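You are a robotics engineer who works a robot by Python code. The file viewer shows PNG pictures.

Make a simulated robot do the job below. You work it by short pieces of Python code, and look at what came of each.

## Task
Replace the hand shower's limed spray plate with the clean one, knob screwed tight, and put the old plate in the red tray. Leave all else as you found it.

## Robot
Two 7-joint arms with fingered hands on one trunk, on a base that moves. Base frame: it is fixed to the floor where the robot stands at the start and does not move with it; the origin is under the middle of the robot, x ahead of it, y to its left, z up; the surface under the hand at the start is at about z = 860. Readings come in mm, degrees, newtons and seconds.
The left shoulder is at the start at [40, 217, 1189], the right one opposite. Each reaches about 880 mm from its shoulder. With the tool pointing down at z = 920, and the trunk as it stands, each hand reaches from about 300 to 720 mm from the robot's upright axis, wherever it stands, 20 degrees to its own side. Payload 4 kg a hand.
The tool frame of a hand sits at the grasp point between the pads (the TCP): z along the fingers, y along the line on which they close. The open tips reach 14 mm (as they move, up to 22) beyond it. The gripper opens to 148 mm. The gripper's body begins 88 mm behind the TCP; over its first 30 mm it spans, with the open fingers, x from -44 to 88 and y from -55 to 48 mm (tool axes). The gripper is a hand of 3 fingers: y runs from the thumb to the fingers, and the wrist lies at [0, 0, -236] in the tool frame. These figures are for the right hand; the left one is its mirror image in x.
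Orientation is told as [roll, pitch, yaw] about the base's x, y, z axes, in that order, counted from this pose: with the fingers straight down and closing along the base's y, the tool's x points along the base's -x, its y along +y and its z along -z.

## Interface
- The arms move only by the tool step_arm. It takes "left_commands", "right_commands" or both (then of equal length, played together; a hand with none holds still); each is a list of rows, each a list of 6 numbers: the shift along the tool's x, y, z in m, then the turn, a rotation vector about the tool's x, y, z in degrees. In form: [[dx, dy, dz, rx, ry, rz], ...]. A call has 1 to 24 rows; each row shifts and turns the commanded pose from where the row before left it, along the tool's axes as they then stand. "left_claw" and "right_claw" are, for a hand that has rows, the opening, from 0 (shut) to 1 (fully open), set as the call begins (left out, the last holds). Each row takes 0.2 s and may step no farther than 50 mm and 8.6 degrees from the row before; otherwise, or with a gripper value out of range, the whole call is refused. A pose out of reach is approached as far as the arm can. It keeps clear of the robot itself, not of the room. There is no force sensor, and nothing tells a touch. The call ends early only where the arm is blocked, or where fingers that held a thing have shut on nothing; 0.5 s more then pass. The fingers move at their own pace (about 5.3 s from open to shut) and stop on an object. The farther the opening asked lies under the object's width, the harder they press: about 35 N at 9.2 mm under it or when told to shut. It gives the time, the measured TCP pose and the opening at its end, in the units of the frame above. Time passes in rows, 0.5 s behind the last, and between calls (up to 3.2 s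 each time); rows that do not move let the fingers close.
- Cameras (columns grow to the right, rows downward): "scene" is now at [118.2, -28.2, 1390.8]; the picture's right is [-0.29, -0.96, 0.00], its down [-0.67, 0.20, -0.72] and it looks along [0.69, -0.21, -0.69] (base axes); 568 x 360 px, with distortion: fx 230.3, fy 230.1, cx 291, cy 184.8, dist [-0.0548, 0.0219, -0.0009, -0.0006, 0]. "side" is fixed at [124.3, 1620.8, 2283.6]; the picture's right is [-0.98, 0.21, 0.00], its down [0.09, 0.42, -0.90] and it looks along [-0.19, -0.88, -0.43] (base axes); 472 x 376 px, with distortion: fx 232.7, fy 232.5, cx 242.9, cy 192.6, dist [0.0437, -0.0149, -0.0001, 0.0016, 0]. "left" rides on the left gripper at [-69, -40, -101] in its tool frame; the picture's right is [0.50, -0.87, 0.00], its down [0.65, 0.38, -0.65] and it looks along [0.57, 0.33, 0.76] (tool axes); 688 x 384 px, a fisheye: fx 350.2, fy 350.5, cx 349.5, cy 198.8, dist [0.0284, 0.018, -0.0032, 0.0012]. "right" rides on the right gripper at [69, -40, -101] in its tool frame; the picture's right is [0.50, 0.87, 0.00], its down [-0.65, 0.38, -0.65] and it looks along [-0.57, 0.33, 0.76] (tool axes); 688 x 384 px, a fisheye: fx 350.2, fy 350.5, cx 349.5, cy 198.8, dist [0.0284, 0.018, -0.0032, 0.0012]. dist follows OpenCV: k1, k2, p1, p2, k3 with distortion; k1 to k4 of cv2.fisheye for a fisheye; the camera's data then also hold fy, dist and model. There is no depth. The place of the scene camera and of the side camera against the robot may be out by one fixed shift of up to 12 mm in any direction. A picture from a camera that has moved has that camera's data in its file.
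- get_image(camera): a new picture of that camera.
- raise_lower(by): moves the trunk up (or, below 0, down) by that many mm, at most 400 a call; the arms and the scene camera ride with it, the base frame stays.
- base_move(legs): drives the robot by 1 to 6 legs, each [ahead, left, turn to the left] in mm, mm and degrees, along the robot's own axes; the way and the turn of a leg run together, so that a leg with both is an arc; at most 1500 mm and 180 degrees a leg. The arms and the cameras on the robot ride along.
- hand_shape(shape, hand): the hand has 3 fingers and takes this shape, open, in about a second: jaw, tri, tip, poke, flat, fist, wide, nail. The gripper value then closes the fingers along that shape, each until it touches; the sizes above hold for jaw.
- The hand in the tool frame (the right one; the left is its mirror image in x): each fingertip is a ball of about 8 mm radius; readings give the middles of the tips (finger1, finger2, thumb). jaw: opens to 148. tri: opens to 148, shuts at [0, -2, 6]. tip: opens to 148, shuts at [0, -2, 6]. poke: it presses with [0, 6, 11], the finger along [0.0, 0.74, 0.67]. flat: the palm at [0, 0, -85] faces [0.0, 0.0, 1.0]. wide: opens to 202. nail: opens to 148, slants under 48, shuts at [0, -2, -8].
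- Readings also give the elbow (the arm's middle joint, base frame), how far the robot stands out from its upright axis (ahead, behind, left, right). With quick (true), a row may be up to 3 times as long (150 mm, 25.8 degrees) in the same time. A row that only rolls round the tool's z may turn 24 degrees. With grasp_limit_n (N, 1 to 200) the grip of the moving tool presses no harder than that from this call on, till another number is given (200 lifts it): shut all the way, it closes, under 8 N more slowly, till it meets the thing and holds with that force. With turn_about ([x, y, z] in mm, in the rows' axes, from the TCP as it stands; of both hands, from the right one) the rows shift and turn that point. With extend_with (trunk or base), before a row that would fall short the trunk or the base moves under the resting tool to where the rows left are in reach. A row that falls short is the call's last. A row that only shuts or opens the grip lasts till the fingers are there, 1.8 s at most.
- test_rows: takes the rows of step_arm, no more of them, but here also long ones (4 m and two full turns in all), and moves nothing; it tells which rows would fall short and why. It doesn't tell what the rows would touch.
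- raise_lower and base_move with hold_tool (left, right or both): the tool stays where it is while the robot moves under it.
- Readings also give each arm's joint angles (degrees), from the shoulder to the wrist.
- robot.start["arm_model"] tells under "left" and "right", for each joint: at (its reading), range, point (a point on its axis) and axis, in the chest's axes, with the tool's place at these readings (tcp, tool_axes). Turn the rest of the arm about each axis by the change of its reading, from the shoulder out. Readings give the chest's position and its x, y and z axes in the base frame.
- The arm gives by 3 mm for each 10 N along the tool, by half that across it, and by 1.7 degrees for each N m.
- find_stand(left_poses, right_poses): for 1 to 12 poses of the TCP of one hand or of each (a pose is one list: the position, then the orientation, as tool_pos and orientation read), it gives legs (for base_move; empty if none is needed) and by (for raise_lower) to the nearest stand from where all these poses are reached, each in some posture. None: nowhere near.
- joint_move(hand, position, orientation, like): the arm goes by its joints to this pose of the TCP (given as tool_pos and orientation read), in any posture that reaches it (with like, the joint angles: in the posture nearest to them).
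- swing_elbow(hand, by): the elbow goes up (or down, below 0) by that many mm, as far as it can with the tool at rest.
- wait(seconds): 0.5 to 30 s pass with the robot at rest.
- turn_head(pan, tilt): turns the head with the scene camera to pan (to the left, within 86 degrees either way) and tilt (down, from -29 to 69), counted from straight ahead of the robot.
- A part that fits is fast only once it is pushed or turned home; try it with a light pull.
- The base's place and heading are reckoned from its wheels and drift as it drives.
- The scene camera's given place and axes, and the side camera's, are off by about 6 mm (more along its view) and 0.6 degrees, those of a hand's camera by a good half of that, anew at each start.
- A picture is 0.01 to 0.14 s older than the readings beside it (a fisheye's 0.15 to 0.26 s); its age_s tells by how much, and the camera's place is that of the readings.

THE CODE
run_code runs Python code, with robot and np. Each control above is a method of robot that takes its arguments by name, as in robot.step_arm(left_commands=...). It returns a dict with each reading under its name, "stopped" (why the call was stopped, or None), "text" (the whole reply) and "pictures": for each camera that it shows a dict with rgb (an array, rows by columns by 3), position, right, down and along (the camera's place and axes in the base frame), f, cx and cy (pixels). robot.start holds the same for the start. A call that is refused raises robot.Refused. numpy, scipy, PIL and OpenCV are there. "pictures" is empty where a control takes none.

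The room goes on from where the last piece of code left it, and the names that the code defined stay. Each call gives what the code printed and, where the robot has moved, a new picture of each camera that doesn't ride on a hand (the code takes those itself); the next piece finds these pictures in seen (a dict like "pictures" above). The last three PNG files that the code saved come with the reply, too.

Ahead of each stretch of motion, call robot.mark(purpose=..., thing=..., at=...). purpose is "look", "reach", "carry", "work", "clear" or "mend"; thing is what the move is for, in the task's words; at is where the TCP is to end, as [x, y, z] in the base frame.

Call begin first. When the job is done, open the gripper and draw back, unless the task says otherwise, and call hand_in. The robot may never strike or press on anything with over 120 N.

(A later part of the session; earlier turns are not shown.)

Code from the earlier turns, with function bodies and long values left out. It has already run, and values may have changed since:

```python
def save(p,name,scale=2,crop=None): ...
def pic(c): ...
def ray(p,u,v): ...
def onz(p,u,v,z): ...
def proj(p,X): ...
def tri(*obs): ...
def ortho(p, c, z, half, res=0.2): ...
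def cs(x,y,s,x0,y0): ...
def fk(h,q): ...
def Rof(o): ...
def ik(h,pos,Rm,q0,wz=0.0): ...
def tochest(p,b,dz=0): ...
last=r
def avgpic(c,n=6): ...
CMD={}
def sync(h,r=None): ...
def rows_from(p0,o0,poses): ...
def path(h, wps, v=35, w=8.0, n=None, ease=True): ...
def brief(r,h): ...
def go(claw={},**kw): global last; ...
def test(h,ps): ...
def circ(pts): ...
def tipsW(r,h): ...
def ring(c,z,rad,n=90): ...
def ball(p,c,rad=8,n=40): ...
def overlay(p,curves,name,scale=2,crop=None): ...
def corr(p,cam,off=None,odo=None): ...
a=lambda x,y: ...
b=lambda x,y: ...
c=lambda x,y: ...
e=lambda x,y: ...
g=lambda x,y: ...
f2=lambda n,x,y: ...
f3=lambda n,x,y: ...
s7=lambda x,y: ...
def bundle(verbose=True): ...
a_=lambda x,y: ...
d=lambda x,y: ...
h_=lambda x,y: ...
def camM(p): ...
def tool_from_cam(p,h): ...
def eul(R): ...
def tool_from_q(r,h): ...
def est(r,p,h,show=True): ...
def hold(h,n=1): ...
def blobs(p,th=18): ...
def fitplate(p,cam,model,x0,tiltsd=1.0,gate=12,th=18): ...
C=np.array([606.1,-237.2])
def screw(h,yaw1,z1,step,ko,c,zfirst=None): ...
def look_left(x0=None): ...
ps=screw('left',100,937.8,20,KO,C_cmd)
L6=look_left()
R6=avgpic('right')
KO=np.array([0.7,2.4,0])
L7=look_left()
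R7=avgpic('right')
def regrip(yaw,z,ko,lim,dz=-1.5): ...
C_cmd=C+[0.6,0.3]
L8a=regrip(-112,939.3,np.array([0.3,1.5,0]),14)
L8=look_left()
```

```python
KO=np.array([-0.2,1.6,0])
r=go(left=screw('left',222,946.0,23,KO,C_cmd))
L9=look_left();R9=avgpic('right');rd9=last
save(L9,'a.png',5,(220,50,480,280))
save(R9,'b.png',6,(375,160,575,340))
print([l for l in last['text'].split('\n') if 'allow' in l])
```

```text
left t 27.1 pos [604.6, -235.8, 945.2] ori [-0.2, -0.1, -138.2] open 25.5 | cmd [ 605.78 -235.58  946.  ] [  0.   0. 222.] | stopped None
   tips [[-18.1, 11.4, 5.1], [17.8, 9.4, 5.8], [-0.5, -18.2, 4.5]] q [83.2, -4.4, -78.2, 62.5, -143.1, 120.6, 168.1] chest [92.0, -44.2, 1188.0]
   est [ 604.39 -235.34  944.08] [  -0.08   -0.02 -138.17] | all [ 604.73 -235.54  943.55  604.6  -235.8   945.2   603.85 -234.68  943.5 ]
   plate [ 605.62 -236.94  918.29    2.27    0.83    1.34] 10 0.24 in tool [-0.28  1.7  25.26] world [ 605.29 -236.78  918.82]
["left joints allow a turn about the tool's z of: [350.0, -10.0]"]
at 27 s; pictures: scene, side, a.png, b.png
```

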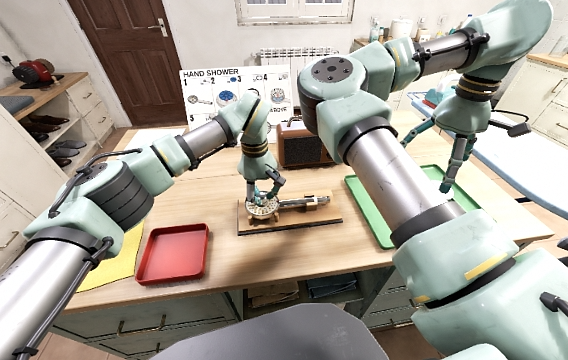

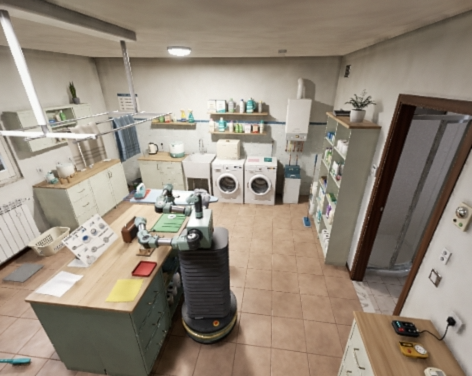

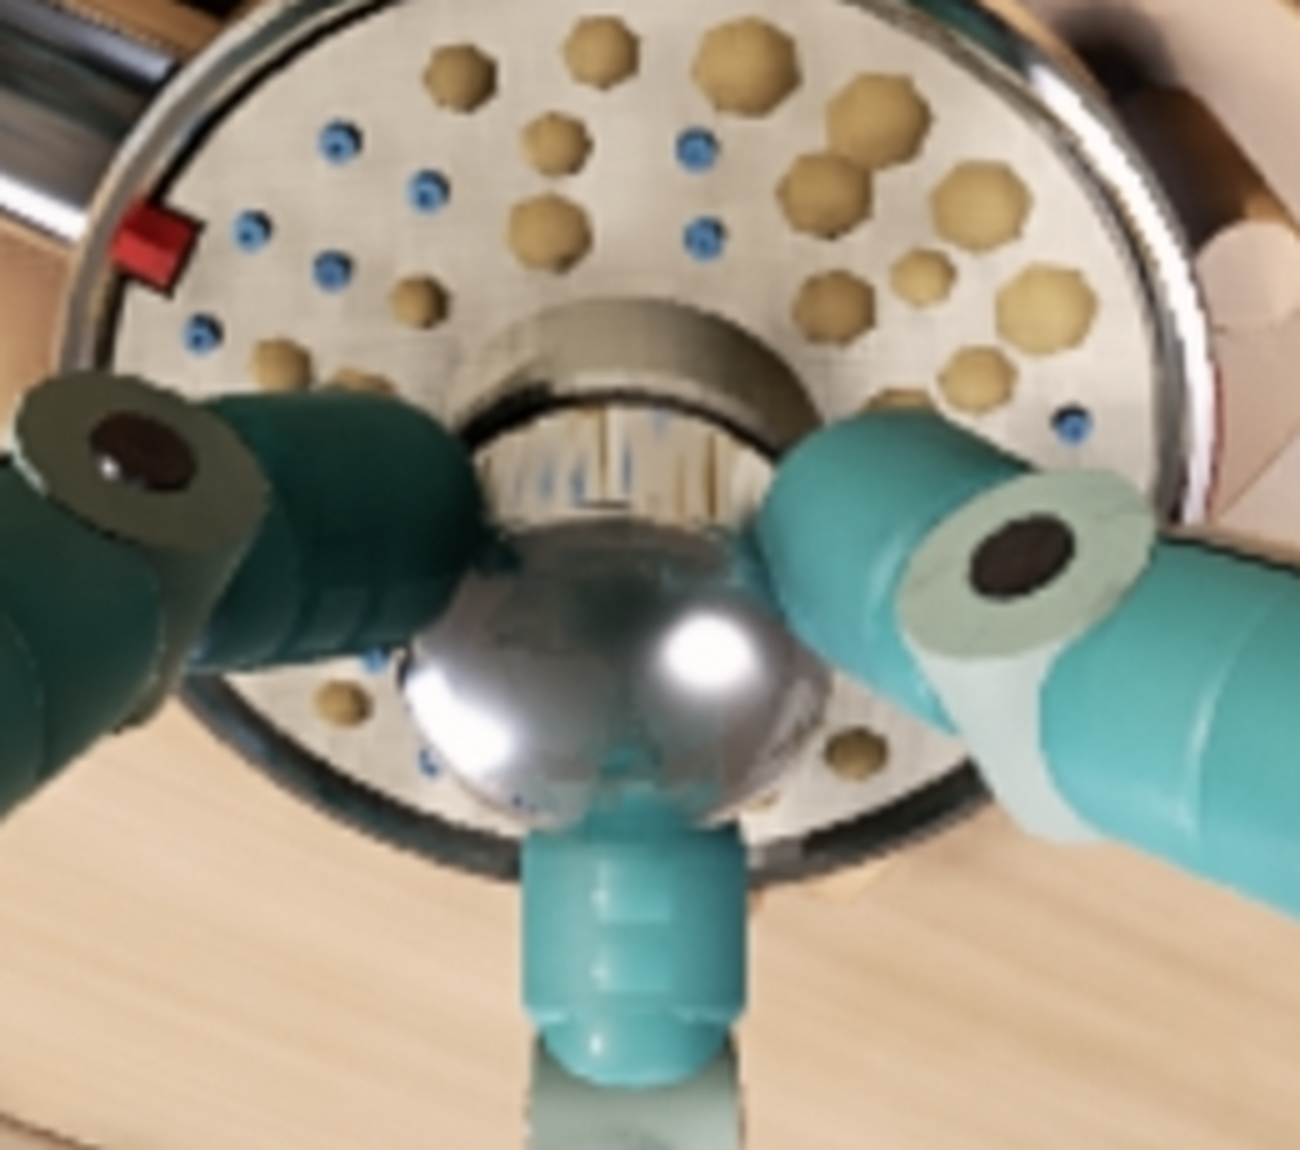

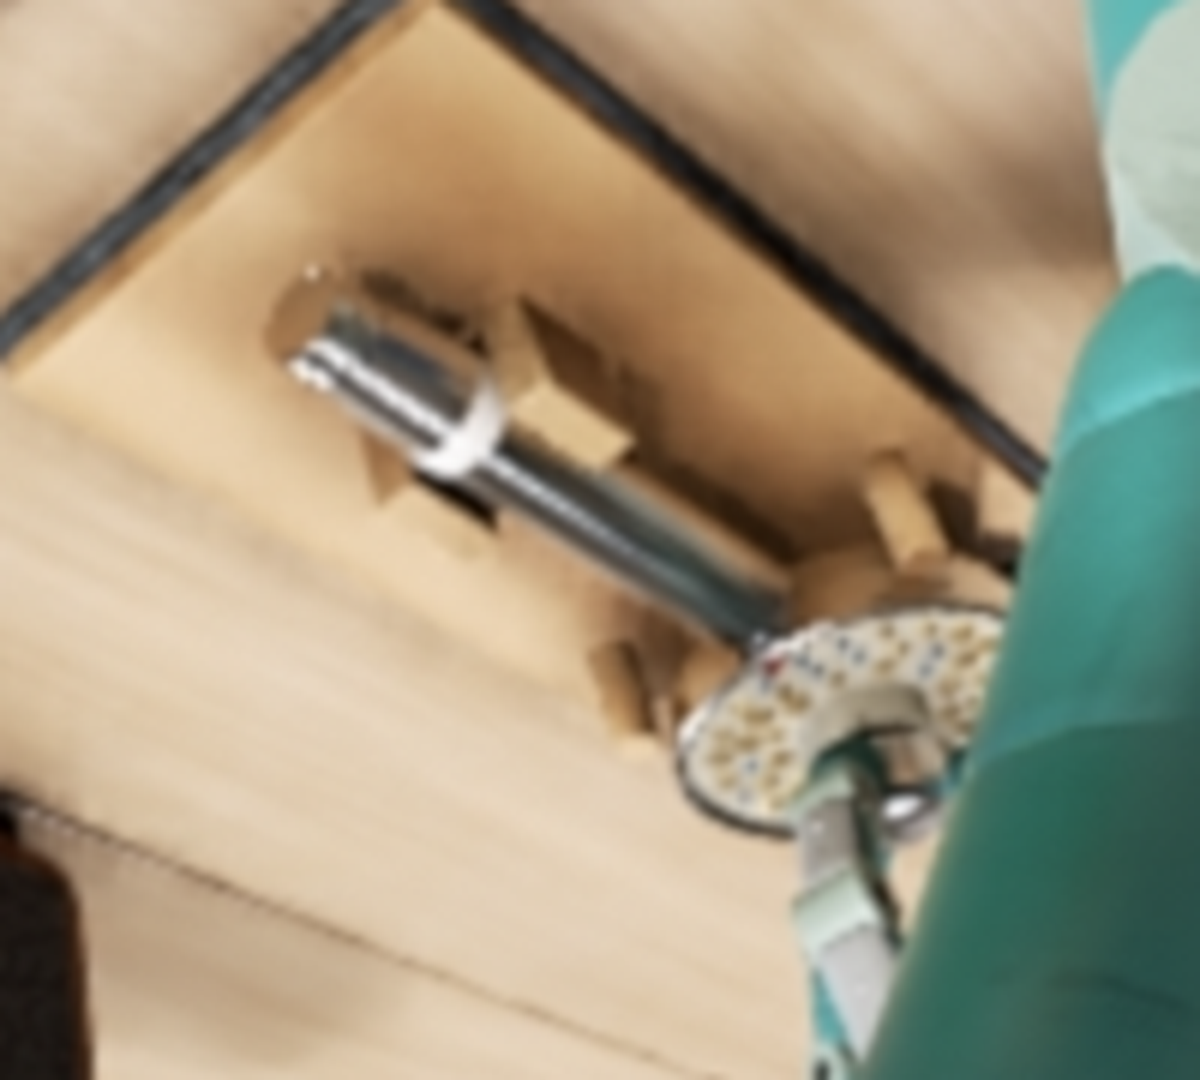

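```python
p,o=CMD['left']
go(left=[(p+[0,0,-5.0],o)])
L10z=look_left()
L10a=regrip(-112,940.0,np.array([0.0,1.5,0]),14,dz=0);rd10=last
L10=look_left()
r=go(left=screw('left',222,945.5,23,KO,C_cmd))
L11=look_left();R11=avgpic('right');rd11=last
save(L10a,'c.png',5,(220,50,480,280))
save(L11,'a.png',5,(220,50,480,280))
save(R11,'b.png',6,(375,160,575,340))
```

```text
left t 27.8 pos [605.1, -235.6, 941.2] ori [-0.1, -0.1, -138.2] open 25.2 | cmd [ 605.78 -235.58  941.  ] [  0.   0. 222.] | stopped None
   tips [[-18.1, 11.4, 5.1], [17.8, 11.2, 6.2], [0.2, -18.2, 6.4]] q [82.8, -4.4, -78.3, 62.2, -143.2, 120.2, 168.0] chest [91.5, -44.0, 1188.0]
   est [ 604.49 -235.01  940.48] [  -0.09   -0.06 -138.18] | all [ 603.87 -235.42  940.73  605.1  -235.6   941.2   604.51 -234.    939.51]
   plate [ 604.67 -237.17  915.76    1.07    1.      0.56] 10 0.24 in tool [-0.53  1.93 24.96] world [ 605.34 -236.78  915.51]
left t 32.9 pos [606.0, -236.2, 939.3] ori [-0.1, -0.1, -112.6] open 44.6 | cmd [ 605.31 -236.34  940.  ] [   0.    0. -112.] | stopped None
   tips [[-27.0, 15.6, 7.3], [27.3, 15.3, 5.5], [0.5, -31.3, 6.3]] q [98.4, -5.3, -108.5, 62.3, -100.8, 92.0, -153.5] chest [92.8, -45.5, 1187.1]
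   est [ 605.56 -235.89  939.1 ] [  -0.02   -0.04 -112.6 ] | all [ 604.61 -235.82  939.3   606.   -236.2   939.3   606.06 -235.64  938.69]
   plate [ 605.56 -236.94  915.51    1.48    0.39    0.26] 9 0.27 in tool [-0.66  1.35 23.79] world [ 606.54 -237.03  915.31]
left t 34.3 pos [605.6, -236.4, 938.8] ori [-0.1, -0.1, -112.6] open 22.4 | cmd [ 605.31 -236.34  940.  ] [   0.    0. -112.] | stopped None
   tips [[-17.9, 9.9, 6.5], [17.4, 9.7, 5.7], [-0.1, -19.4, 6.1]] q [98.4, -5.4, -108.5, 62.2, -100.8, 92.1, -153.4] chest [92.9, -45.3, 1187.1]
   est [ 605.21 -236.09  938.78] [  -0.04   -0.02 -112.52] | all [ 604.22 -236.07  938.82  605.6  -236.4   938.8   605.8  -235.79  938.72]
   plate [ 605.32 -237.45  915.27    1.17    0.39    0.58] 9 0.19 in tool [-0.87  1.61 23.54] world [ 606.34 -237.5   915.24]
left t 38.2 pos [606.6, -235.7, 943.7] ori [-0.3, -0.1, -138.1] open 22.9 | cmd [ 605.78 -235.58  945.5 ] [  0.   0. 222.] | stopped None
   tips [[-17.8, 10.4, 5.3], [17.4, 9.7, 5.7], [0.1, -17.6, 6.0]] q [83.1, -4.6, -77.9, 61.8, -143.7, 121.0, 167.4] chest [92.2, -44.3, 1188.5]
   est [ 606.18 -234.93  943.94] [  -0.22    0.05 -138.08] | all [ 605.94 -234.77  944.35  606.6  -235.7   943.7   606.01 -234.32  943.77]
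   plate [ 606.52 -236.02  919.62    1.86   -0.18    0.81] 10 0.19 in tool [-0.46  1.45 24.73] world [ 606.76 -236.23  919.21]
at 38 s; pictures: scene, side, c.png, a.png, b.png
```

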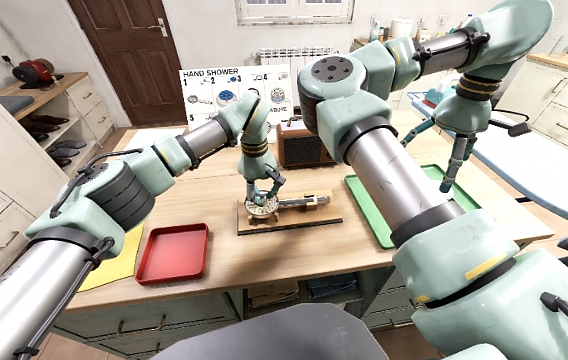

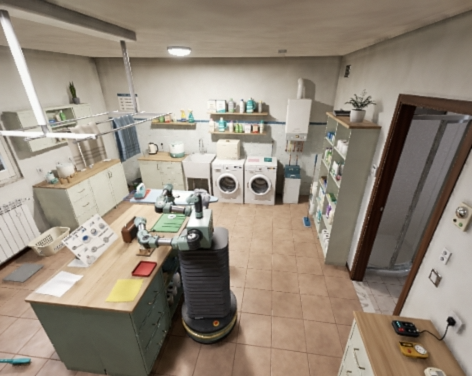

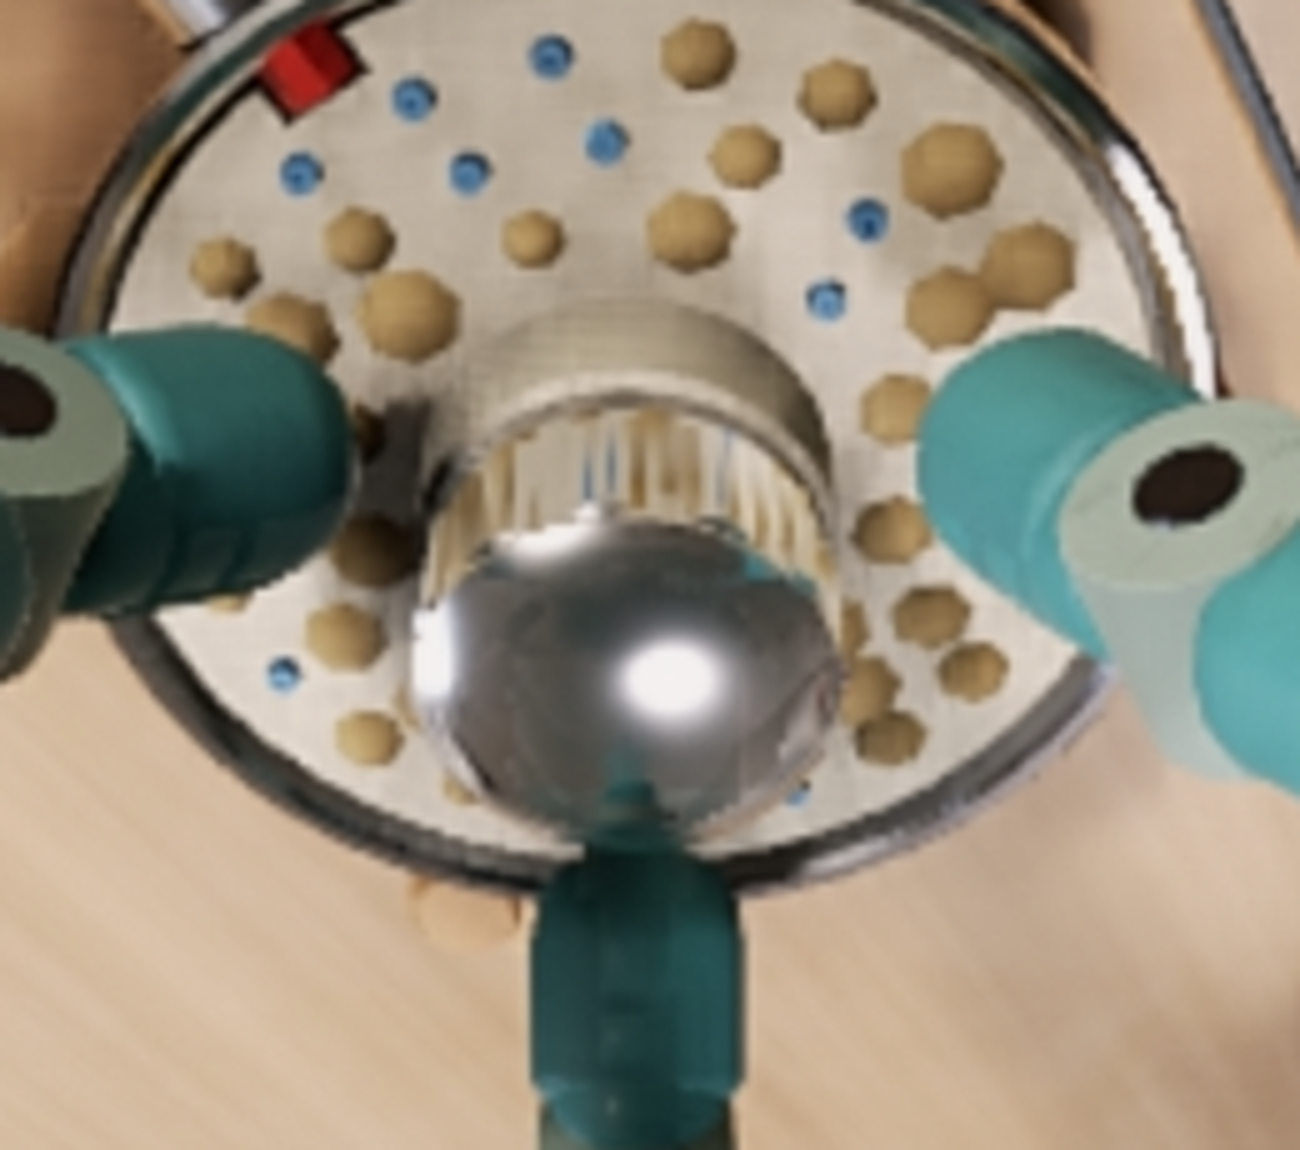

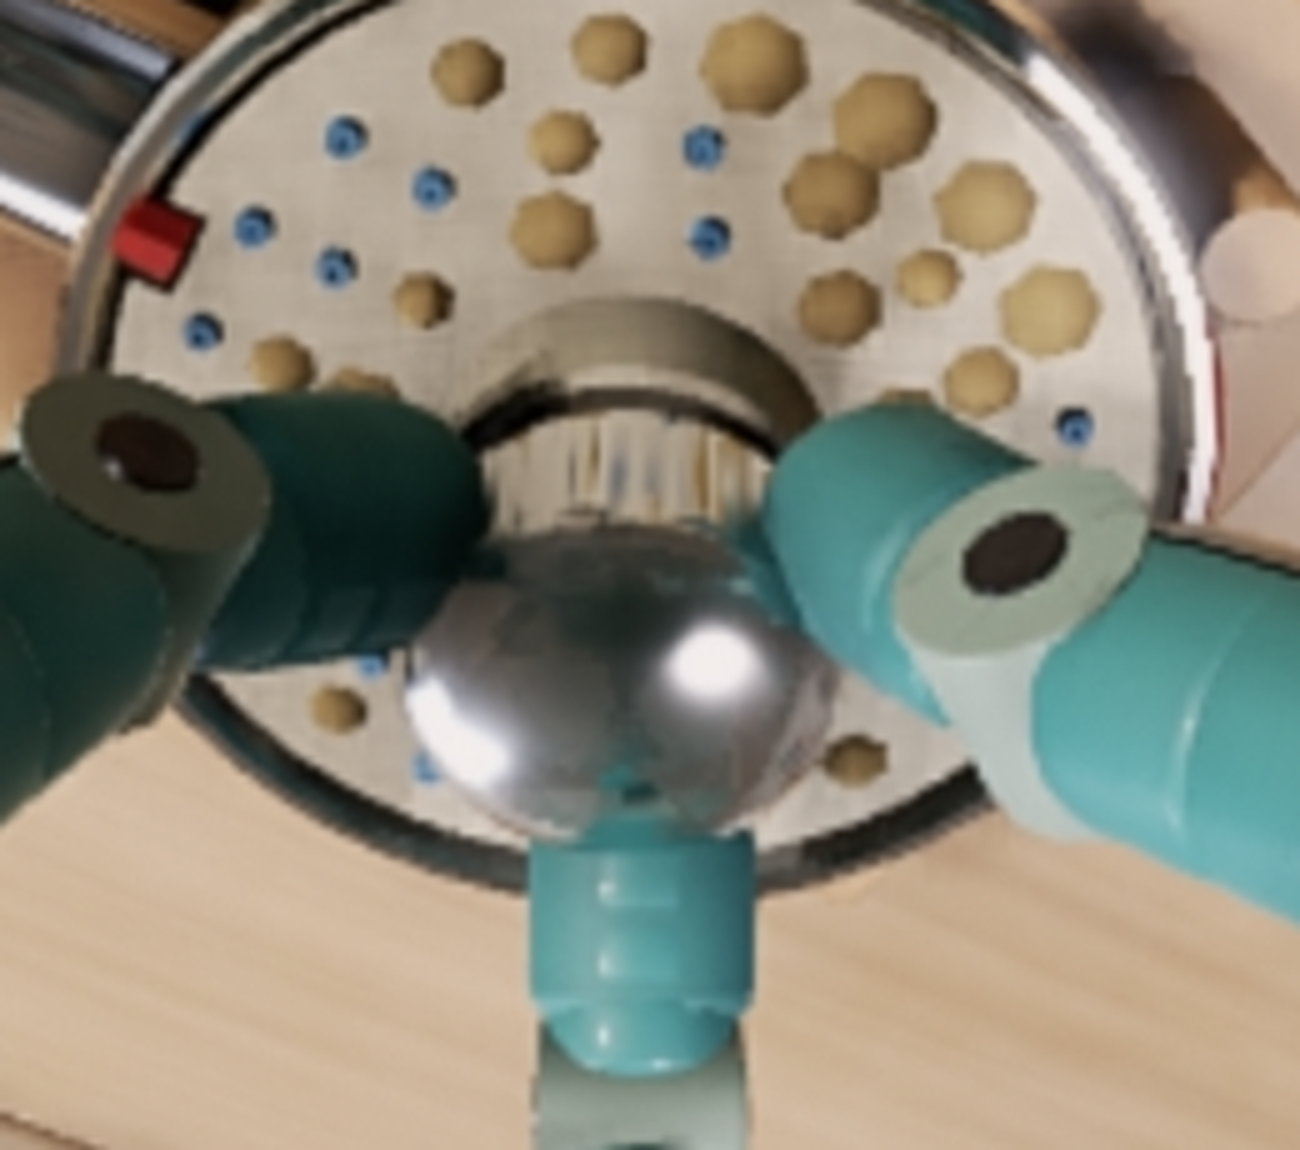

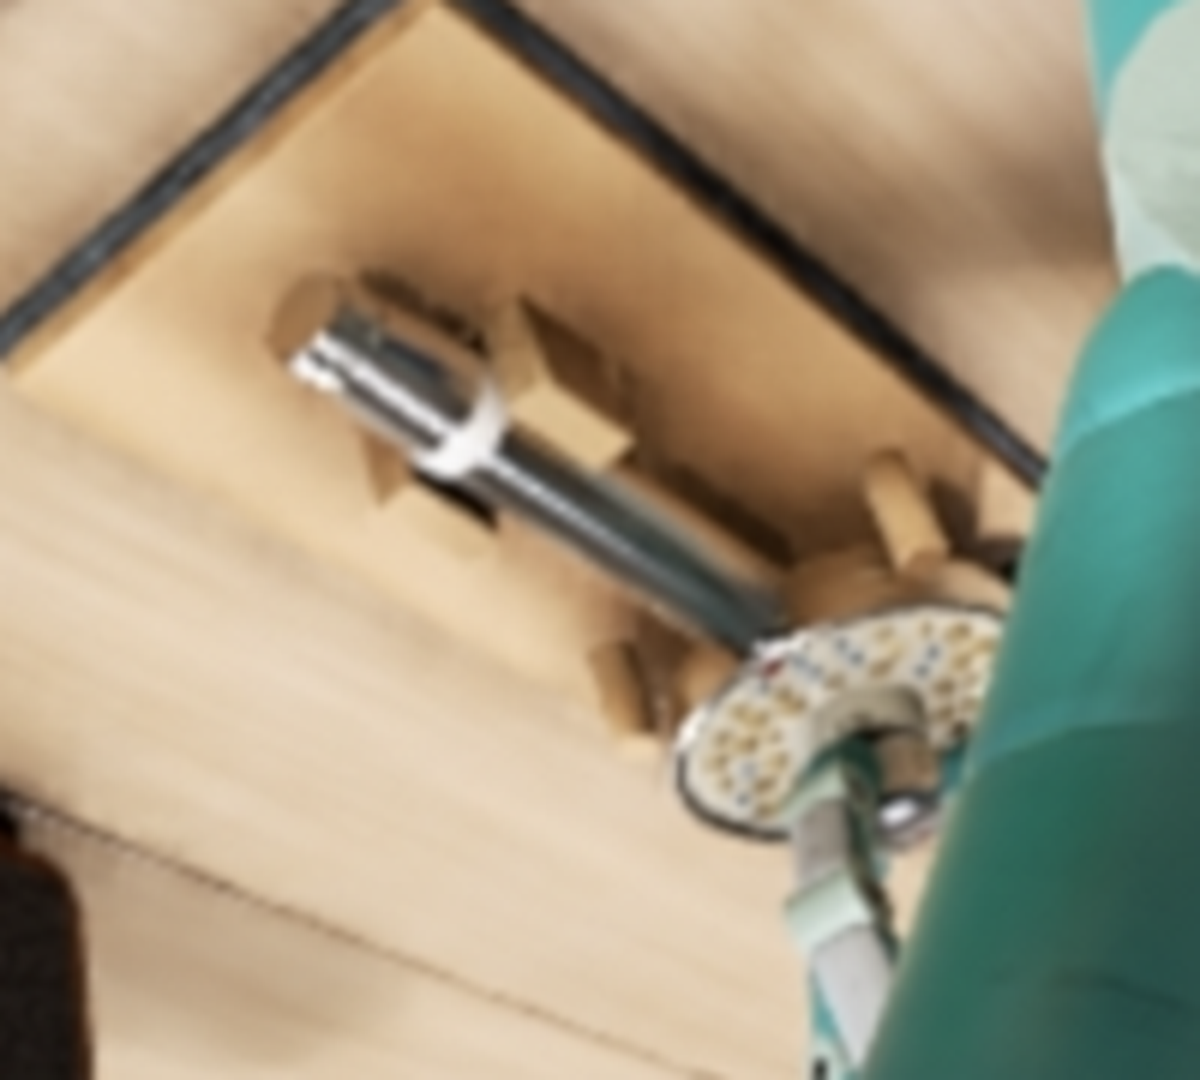

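```python
def stroke(zg,down,rise=4.0):
    p,o=CMD['left']
    go(left=[(p+[0,0,-down],o)])
    La=regrip(-112,zg,np.array([0.0,1.5,0]),14,dz=0)
    Lb=look_left()
    go(left=screw('left',222,zg+rise,23,KO,C_cmd))
    Lc=look_left();Rc=avgpic('right')
    save(La,'c.png',4,(220,50,480,280));save(Lc,'a.png',4,(220,50,480,280));save(Rc,'b.png',5,(375,160,575,340))
    return La,Lb,Lc,Rc,last
KO=np.array([-0.5,1.5,0])
st4=stroke(942.3,4.0)
```

```text
left t 39.0 pos [606.0, -236.7, 939.9] ori [-0.2, -0.1, -138.2] open 22.9 | cmd [ 605.78 -235.58  941.5 ] [  0.   0. 222.] | stopped None
   tips [[-17.8, 10.4, 5.3], [17.4, 9.7, 5.7], [0.1, -18.9, 5.2]] q [82.7, -4.5, -78.0, 62.1, -143.8, 120.6, 167.6] chest [92.0, -44.2, 1188.5]
left t 44.1 pos [606.8, -235.6, 943.5] ori [-0.4, -0.1, -112.3] open 45.5 | cmd [ 605.31 -236.34  942.3 ] [   0.    0. -112.] | stopped None
   tips [[-26.5, 16.0, 6.2], [27.5, 15.7, 5.4], [-0.1, -31.1, 5.7]] q [98.4, -5.3, -107.8, 61.9, -101.2, 93.0, -153.8] chest [91.9, -44.2, 1188.1]
   est [ 605.48 -235.08  943.36] [  -0.27   -0.12 -112.23] | all [ 604.63 -234.92  943.31  606.8  -235.6   943.5   605.02 -234.72  943.27]
   plate [ 605.92 -236.7   915.96    1.13    0.06    0.04] 9 0.21 in tool [-1.1   2.02 27.34] world [ 606.8  -236.86  916.01]
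left t 45.5 pos [606.9, -235.9, 943.2] ori [-0.3, -0.1, -112.1] open 24.8 | cmd [ 605.31 -236.34  942.3 ] [   0.    0. -112.] | stopped None
   tips [[-17.1, 9.3, 6.1], [16.7, 10.7, 5.9], [0.1, -20.3, 4.8]] q [98.3, -5.3, -107.8, 61.8, -101.3, 93.0, -153.7] chest [92.1, -44.4, 1188.1]
   est [ 605.76 -235.21  942.82] [  -0.25   -0.09 -112.09] | all [ 604.69 -235.08  942.85  606.9  -235.9   943.2   605.7  -234.64  942.42]
   plate [ 605.29 -236.26  915.15   -0.04    0.36    0.31] 7 0.11 in tool [-0.82  1.16 27.69] world [ 606.4  -236.4   915.12]
left t 49.4 pos [606.3, -235.8, 946.0] ori [0.0, 0.0, -138.4] open 24.3 | cmd [ 606.07 -235.45  946.3 ] [  0.   0. 222.] | stopped None
   tips [[-17.1, 9.3, 6.1], [16.7, 10.7, 5.9], [-0.4, -18.9, 5.0]] q [83.8, -4.2, -78.7, 62.6, -142.2, 120.1, 168.1] chest [92.3, -44.5, 1188.0]
   est [ 606.02 -235.13  946.09] [   0.12    0.02 -138.45] | all [ 606.14 -235.23  945.89  606.3  -235.8   946.    605.63 -234.35  946.4 ]
   plate [ 606.83 -236.2   917.19    0.73   -0.44    0.52] 9 0.13 in tool [-0.1   1.16 28.69] world [ 606.76 -236.1   917.4 ]
at 49 s; pictures: scene, side, c.png, a.png, b.png
```

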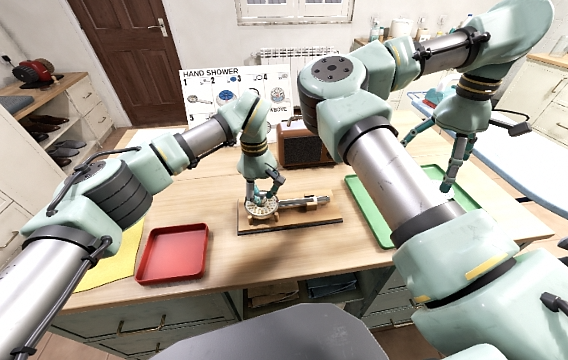

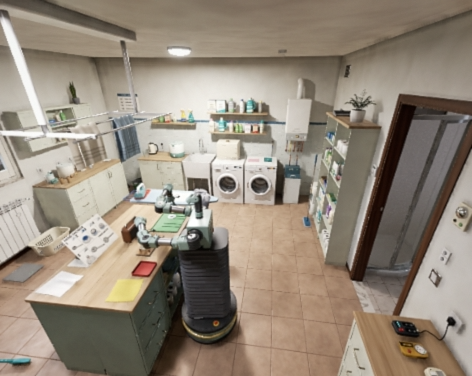

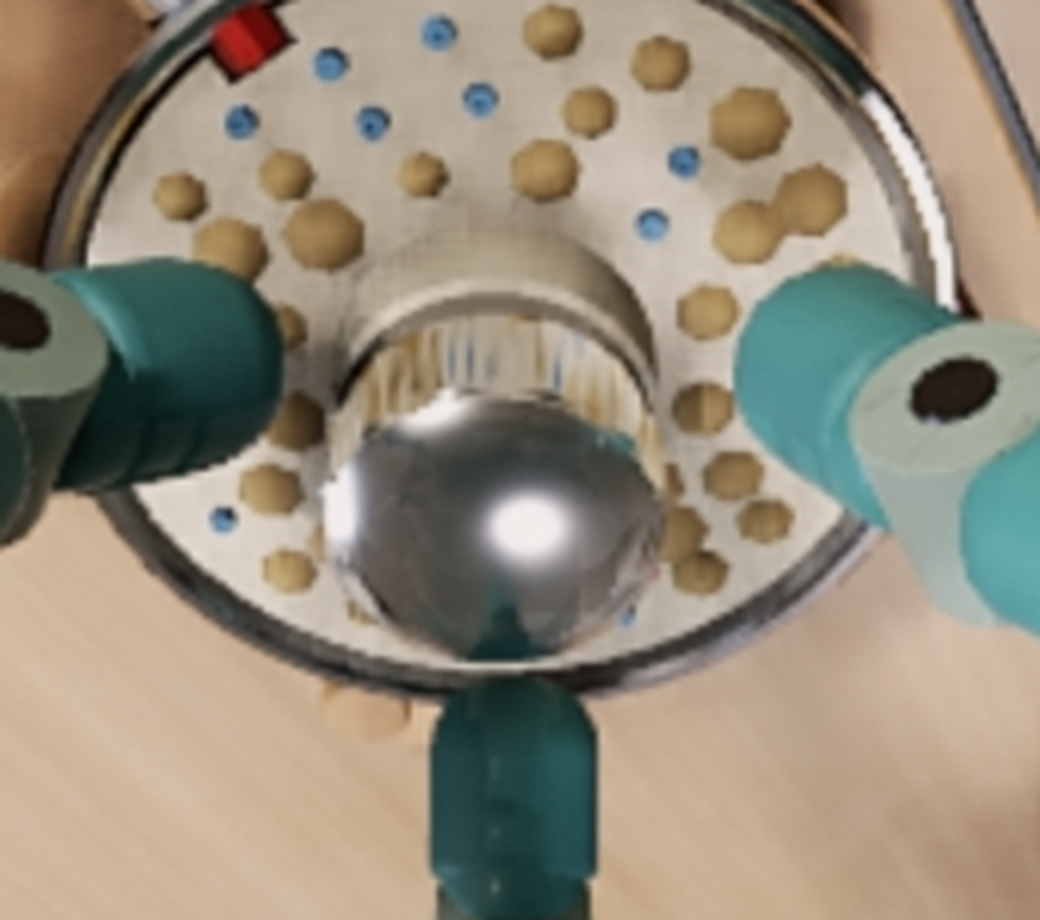

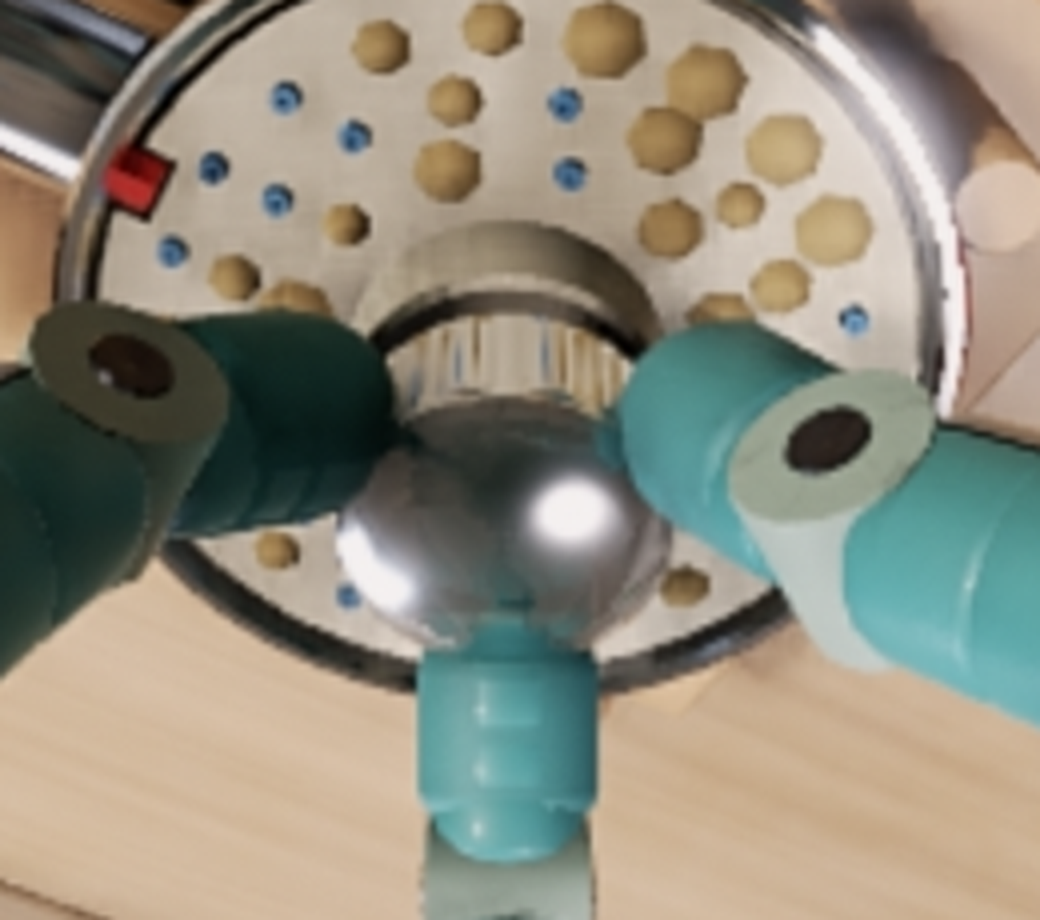

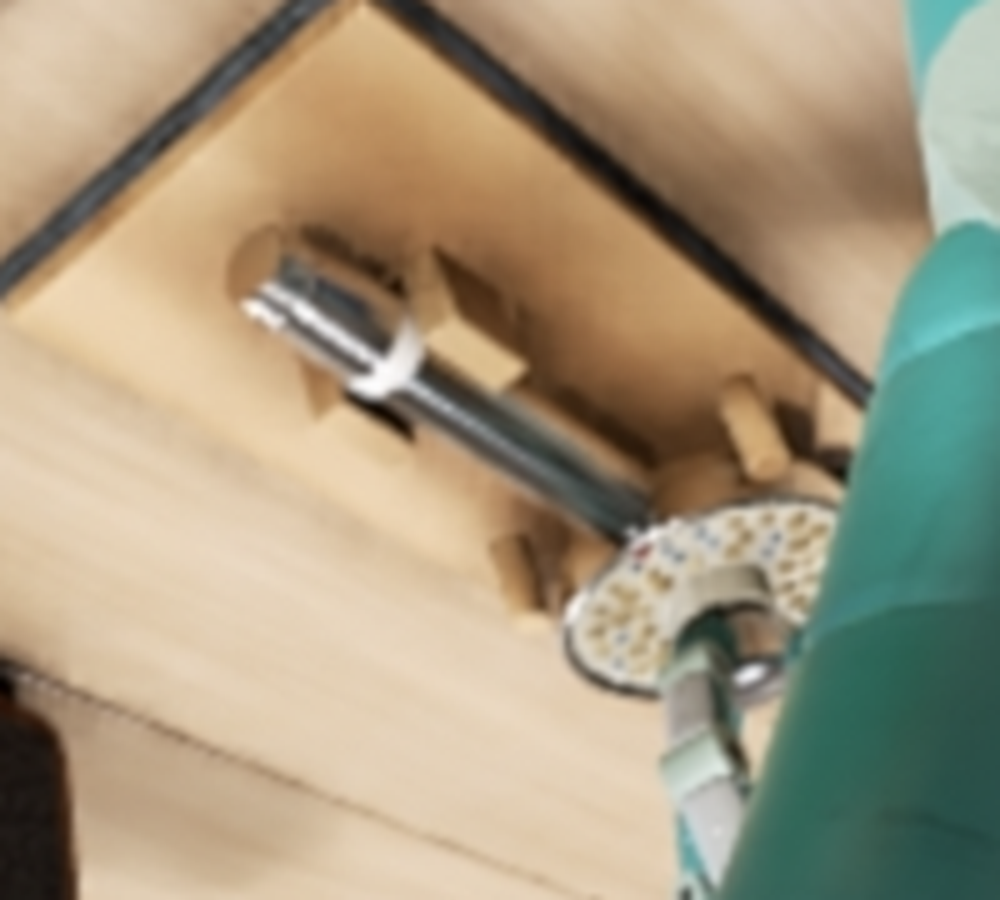

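```python
C_cmd=C+[0.3,-0.3]
st5=stroke(943.2,2.5)
```

```text
left t 50.0 pos [606.6, -235.5, 944.8] ori [0.0, -0.1, -138.4] open 23.8 | cmd [ 606.07 -235.45  943.8 ] [  0.   0. 222.] | stopped None
   tips [[-17.1, 9.3, 6.1], [16.7, 10.7, 5.9], [-0.4, -18.9, 5.0]] q [83.6, -4.2, -78.8, 62.5, -142.2, 119.9, 168.1] chest [92.2, -44.4, 1188.0]
left t 55.1 pos [606.1, -236.2, 944.9] ori [-0.2, -0.3, -112.3] open 46.4 | cmd [ 605.01 -236.94  943.2 ] [   0.    0. -112.] | stopped None
   tips [[-26.7, 15.9, 6.3], [26.6, 15.6, 5.9], [0.2, -30.6, 6.6]] q [98.3, -5.1, -107.0, 62.1, -101.9, 93.4, -154.0] chest [91.6, -45.7, 1187.3]
   est [ 605.35 -236.58  944.92] [  -0.1    -0.34 -112.4 ] | all [ 605.41 -236.39  944.97  606.1  -236.2   944.9   604.54 -237.15  944.88]
   plate [ 607.1  -236.66  915.64    0.16    0.48   -0.36] 8 0.16 in tool [ 0.57  1.75 29.32] world [ 607.07 -236.86  915.59]
left t 56.7 pos [606.6, -237.0, 943.3] ori [-0.2, -0.2, -112.4] open 25.6 | cmd [ 605.01 -236.94  943.2 ] [   0.    0. -112.] | stopped None
   tips [[-15.5, 10.2, 6.8], [18.2, 10.1, 6.1], [-0.1, -19.1, 5.4]] q [98.3, -5.3, -107.1, 62.0, -102.0, 93.5, -153.8] chest [91.9, -45.6, 1187.3]
   est [ 605.79 -237.15  944.  ] [  -0.11   -0.16 -112.34] | all [ 606.41 -237.    944.35  606.6  -237.    943.3   604.35 -237.46  944.34]
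   plate [ 608.18 -236.6   915.27   -0.22   -0.12   -0.01] 7 0.09 in tool [ 1.09  1.58 29.08] world [ 607.58 -236.8   914.92]
left t 60.6 pos [606.8, -236.5, 948.1] ori [0.1, -0.1, -138.4] open 26.0 | cmd [ 605.77 -236.05  947.2 ] [  0.   0. 222.] | stopped None
   tips [[-15.6, 9.3, 5.6], [18.2, 10.1, 6.1], [-0.1, -19.1, 5.4]] q [85.0, -4.2, -80.3, 62.3, -139.4, 118.5, 169.2] chest [92.4, -45.3, 1187.5]
   est [ 606.01 -236.31  948.89] [   0.17   -0.07 -138.36] | all [ 605.25 -236.05  949.36  606.8  -236.5   948.1   605.99 -236.39  949.22]
   plate [ 605.86 -238.8   915.06   -0.35    0.18    0.09] 9 0.14 in tool [-1.29  2.44 34.31] world [ 606.7 -239.1  914.6]
at 61 s; pictures: scene, side, c.png, a.png, b.png
```

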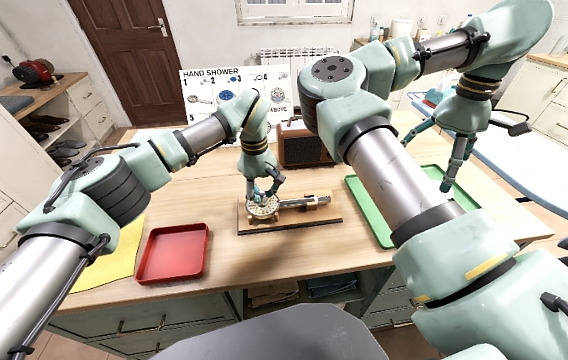

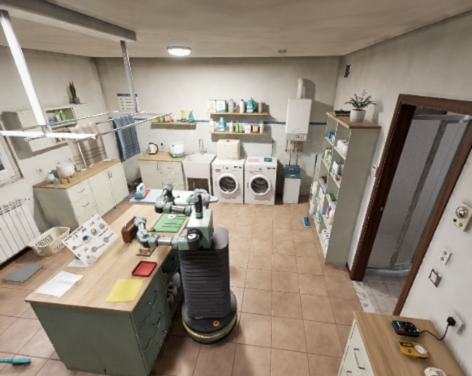

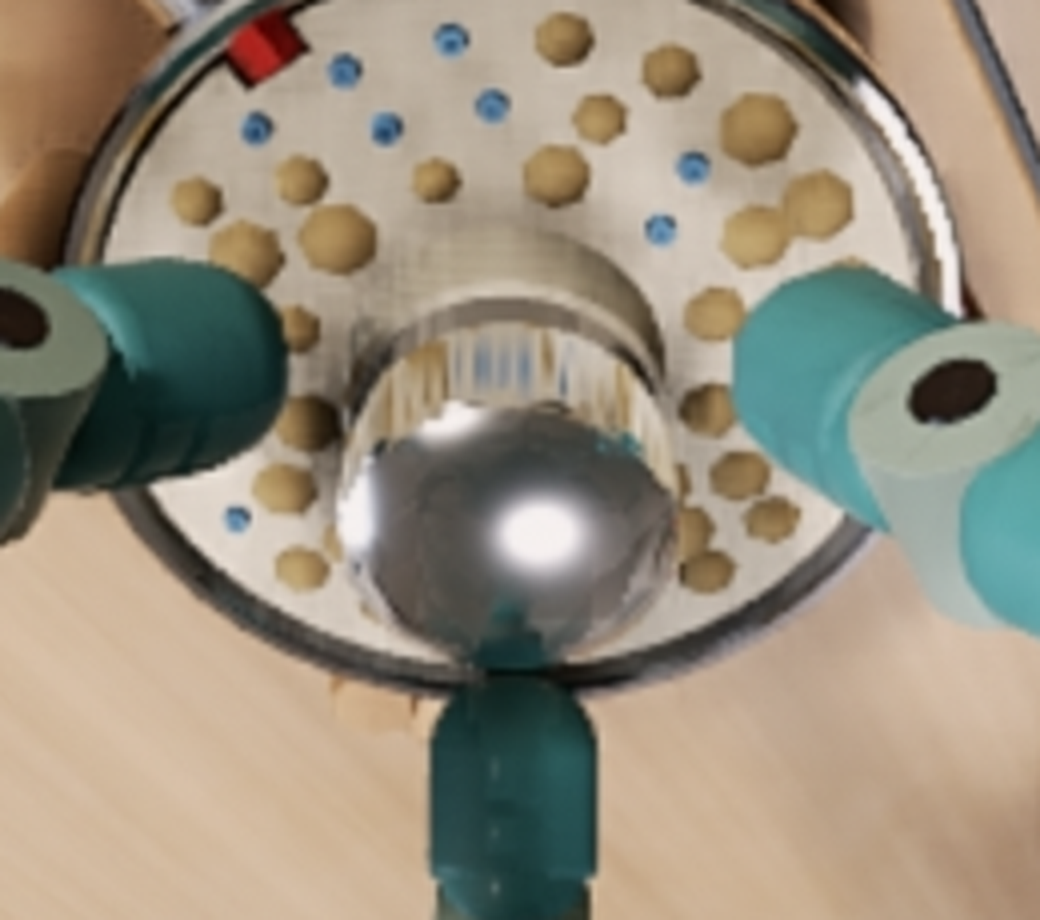

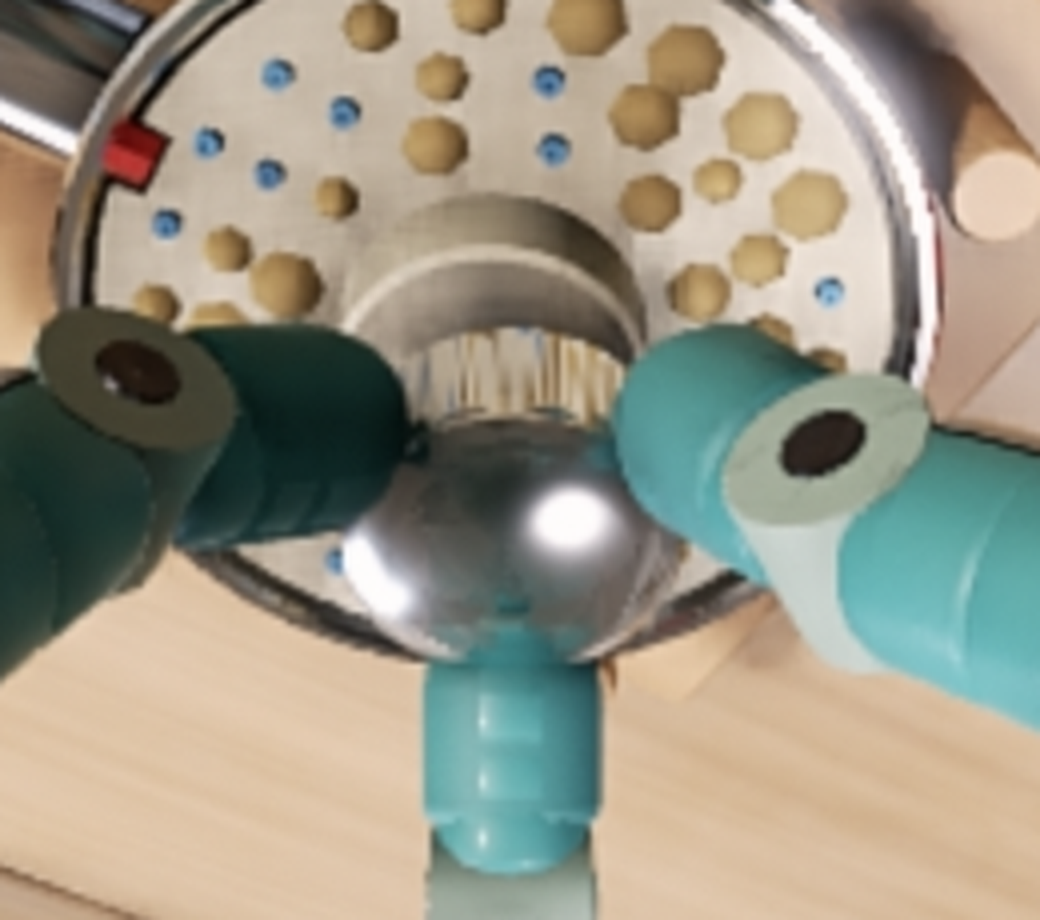

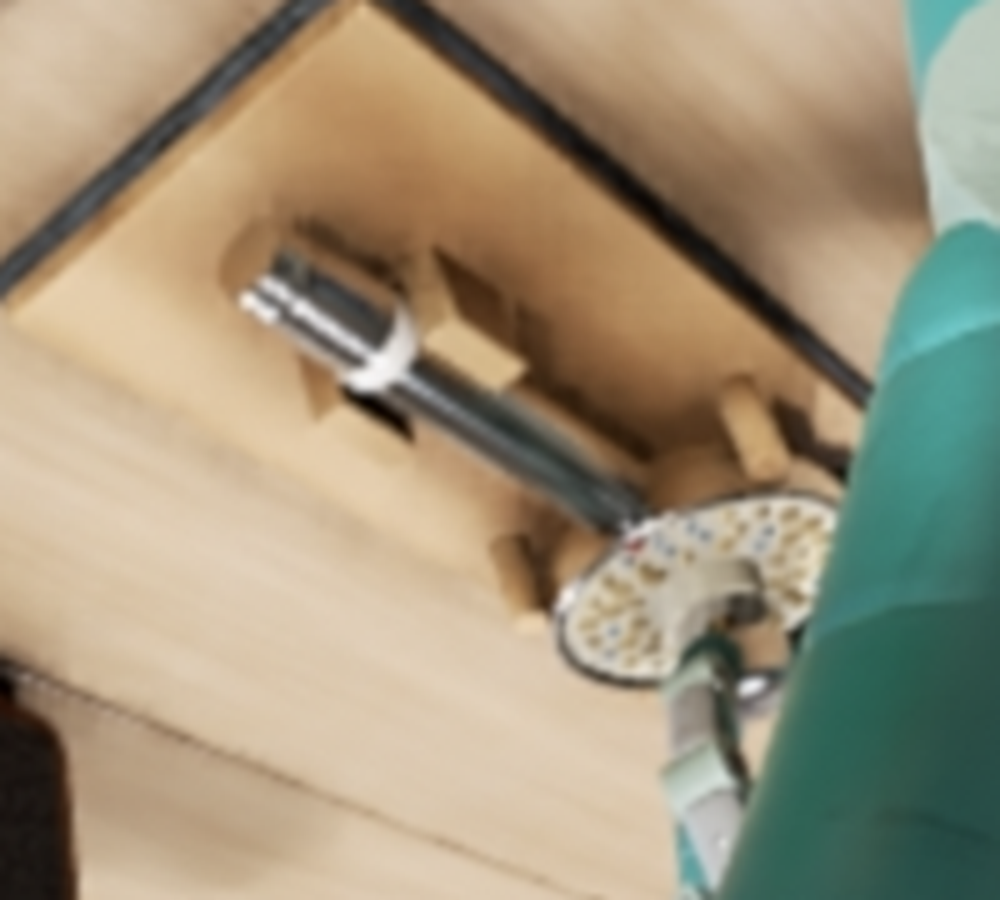

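```python
KNOB_REF=dict(pic=st5[2],axis=np.array([1.1,1.6]),zplate=29.1)
robot.mark(purpose="carry",thing="knob",at=[600,260,1000])
p,o=CMD['left']
ps=[(p+[0,0,6],o),(p+[0,0,18],o)]
keep=CMD['left'];CMD['left']=ps[-1]
ps+=path('left',[(p+[0,12,42],o),([610,-120,1005],o),([600,260,1000],o)],v=42)
CMD['left']=keep
test('left',ps)
r=go(left=ps)
L12=avgpic('left');R12=avgpic('right');S12=avgpic('scene');rd12=last
save(L12,'a.png',4,(220,50,480,280));save(R12,'b.png',6,(375,160,575,340));save(S12,'c.png',8,(175,60,345,240))
def chestT(r): return np.array(r['chest axes']).T,np.array(r['chest position'])
A,c0=chestT(last);q0=np.array(last['right_joint angles'])
for yaw in (40,80):
  for seed in ([98,17,-104,80,-111,97,80],[98,17,-104,80,125,-90,-40],[75,17,-70,80,-152,126,60],[110,10,-135,80,-70,90,80]):
    q,e_=ik('right',A.T@(np.array([606,-238,1010])-c0),A.T@Rof([0,0,yaw]),np.array(seed,float))
    print(yaw,q,round(e_,2))
    for t in (.25,.5,.75):
        pp,RR,pts=fk('right',q0+(q-q0)*t);print('    ',(A@pp+c0).round(),'z-axis',A@RR[:,2],'elbow',(A@pts[3]+c0).round())
```

```text
every row is in reach
left fingertips at the last pose, as now bent (base frame): [[598.0, 242.0, 996.0], [624.0, 265.0, 994.0], [590.0, 274.0, 996.0]]
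time: 62.3
left_tool_pos: [608.2, -168.6, 1001.8]
left_orientation: [0.1, -0.1, -138.4]
left_opening: 0.0
left_shape: jaw
left_fingertips: [[-7.7, 4.8, 5.6], [7.8, 5.0, 6.5], [-0.1, -9.2, 5.6]]
left_joint angles: [89.2, 7.2, -78.1, 77.0, -138.2, 126.0, 168.6]
left_elbow: [534.6, 103.6, 1190.5]
right_tool_pos: [380.0, -569.0, 1092.9]
right_orientation: [0.0, 0.1, -12.1]
right_opening: 147.8
right_shape: jaw
right_fingertips: [[71.3, 40.9, 5.7], [-71.6, 40.4, 6.4], [-0.5, -82.1, 5.9]]
right_joint angles: [101.0, -9.9, 75.9, 104.3, 29.3, 128.6, -53.5]
right_elbow: [437.3, -303.1, 1265.6]
left joints allow a turn about the tool's z of: [350.0, -20.0]
trunk travel left (down, up): [-359.0, 147.0]
robot x, y, heading: [87.7, -39.6, -12.1]
stands out: [593.0, 276.0, 301.0, 546.0]
chest position: [92.4, -45.5, 1187.2]
chest axes: [[0.9777, -0.2097, -0.0051], [0.2097, 0.9778, 0.0014], [0.0047, -0.0025, 1.0]]
head pan, tilt: [-16.6, 43.7]
stopped in row 5 (left hand): the held thing left the tool; the commanded pose is now the measured one
left t 62.3 pos [608.2, -168.6, 1001.8] ori [0.1, -0.1, -138.4] open 0.0 | cmd [ 600.  260. 1000.] [  0.   0. 222.] | stopped stopped in row 5 (left hand): the held thing left the tool; the commanded pose is now the measured one
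   tips [[-7.7, 4.8, 5.6], [7.8, 5.0, 6.5], [-0.1, -9.2, 5.6]] q [89.2, 7.2, -78.1, 77.0, -138.2, 126.0, 168.6] chest [92.4, -45.5, 1187.2]
40 [ 104.12   18.95 -103.07   81.54 -106.79  101.08   66.9 ] 0.0
     [ 181. -531. 1362.] z-axis [-0.69 -0.27 -0.67] elbow [ 426. -336. 1288.]
     [ 179. -227. 1488.] z-axis [-0.91  0.26 -0.33] elbow [ 418. -358. 1296.]
     [ 409.  -32. 1297.] z-axis [-0.44  0.63 -0.64] elbow [ 412. -385. 1287.]
40 [ 103.89   19.01 -102.66   81.57  135.65 -101.44  -50.27] 0.0
     [ 242. -679. 1497.] z-axis [-0.43 -0.9  -0.1 ] elbow [ 426. -336. 1287.]
     [ 332. -268. 1791.] z-axis [-0.26  0.09  0.96] elbow [ 418. -359. 1295.]
     [ 601.   36. 1436.] z-axis [ 0.38  0.92 -0.06] elbow [ 412. -386. 1286.]
40 [  86.35   18.31  -72.56   81.54 -145.57  133.79   50.24] 0.0
     [ 196. -523. 1309.] z-axis [-0.72 -0.08 -0.69] elbow [ 432. -340. 1258.]
     [ 228. -273. 1439.] z-axis [-0.83  0.44 -0.35] elbow [ 428. -367. 1241.]
     [ 445. -100. 1288.] z-axis [-0.34  0.69 -0.63] elbow [ 423. -392. 1212.]
40 [ 118.09   12.36 -128.84   81.53  -77.24   78.36   67.68] 0.0
     [ 175. -526. 1410.] z-axis [-0.65 -0.45 -0.61] elbow [ 421. -321. 1310.]
     [ 144. -169. 1518.] z-axis [-0.96  0.11 -0.25] elbow [ 410. -329. 1335.]
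     [ 379.   37. 1278.] z-axis [-0.52  0.58 -0.63] elbow [ 403. -347. 1342.]
80 [ 105.41   18.63 -105.32   81.54 -104.28   98.96   27.41] 0.0
     [ 180. -531. 1366.] z-axis [-0.69 -0.29 -0.67] elbow [ 425. -335. 1290.]
     [ 176. -222. 1491.] z-axis [-0.91  0.25 -0.32] elbow [ 417. -357. 1299.]
     [ 406.  -26. 1297.] z-axis [-0.44  0.63 -0.64] elbow [ 411. -383. 1292.]
80 [  99.     19.69  -94.27   81.57  133.86 -109.59  -85.2 ] 0.0
     [ 244. -689. 1483.] z-axis [-0.45 -0.89 -0.1 ] elbow [ 427. -339. 1279.]
     [ 348. -299. 1784.] z-axis [-0.23  0.07  0.97] elbow [ 421. -364. 1280.]
     [ 610.    9. 1438.] z-axis [ 0.4   0.91 -0.05] elbow [ 415. -391. 1266.]
80 [  89.36   19.06  -77.79   81.54 -137.73  127.35   14.76] 0.0
     [ 193. -526. 1318.] z-axis [-0.71 -0.11 -0.69] elbow [ 431. -340. 1263.]
     [ 219. -267. 1448.] z-axis [-0.85  0.4  -0.35] elbow [ 426. -367. 1251.]
     [ 438.  -89. 1292.] z-axis [-0.36  0.68 -0.64] elbow [ 421. -394. 1225.]
80 [ 117.16   13.06 -126.98   81.54  -79.51   79.88   28.03] 0.0
     [ 175. -527. 1406.] z-axis [-0.66 -0.43 -0.62] elbow [ 421. -323. 1309.]
     [ 147. -173. 1516.] z-axis [-0.96  0.12 -0.26] elbow [ 410. -331. 1333.]
     [ 382.   32. 1280.] z-axis [-0.51  0.58 -0.63] elbow [ 403. -351. 1338.]
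at 63 s; pictures: scene, side, a.png, b.png, c.png
```

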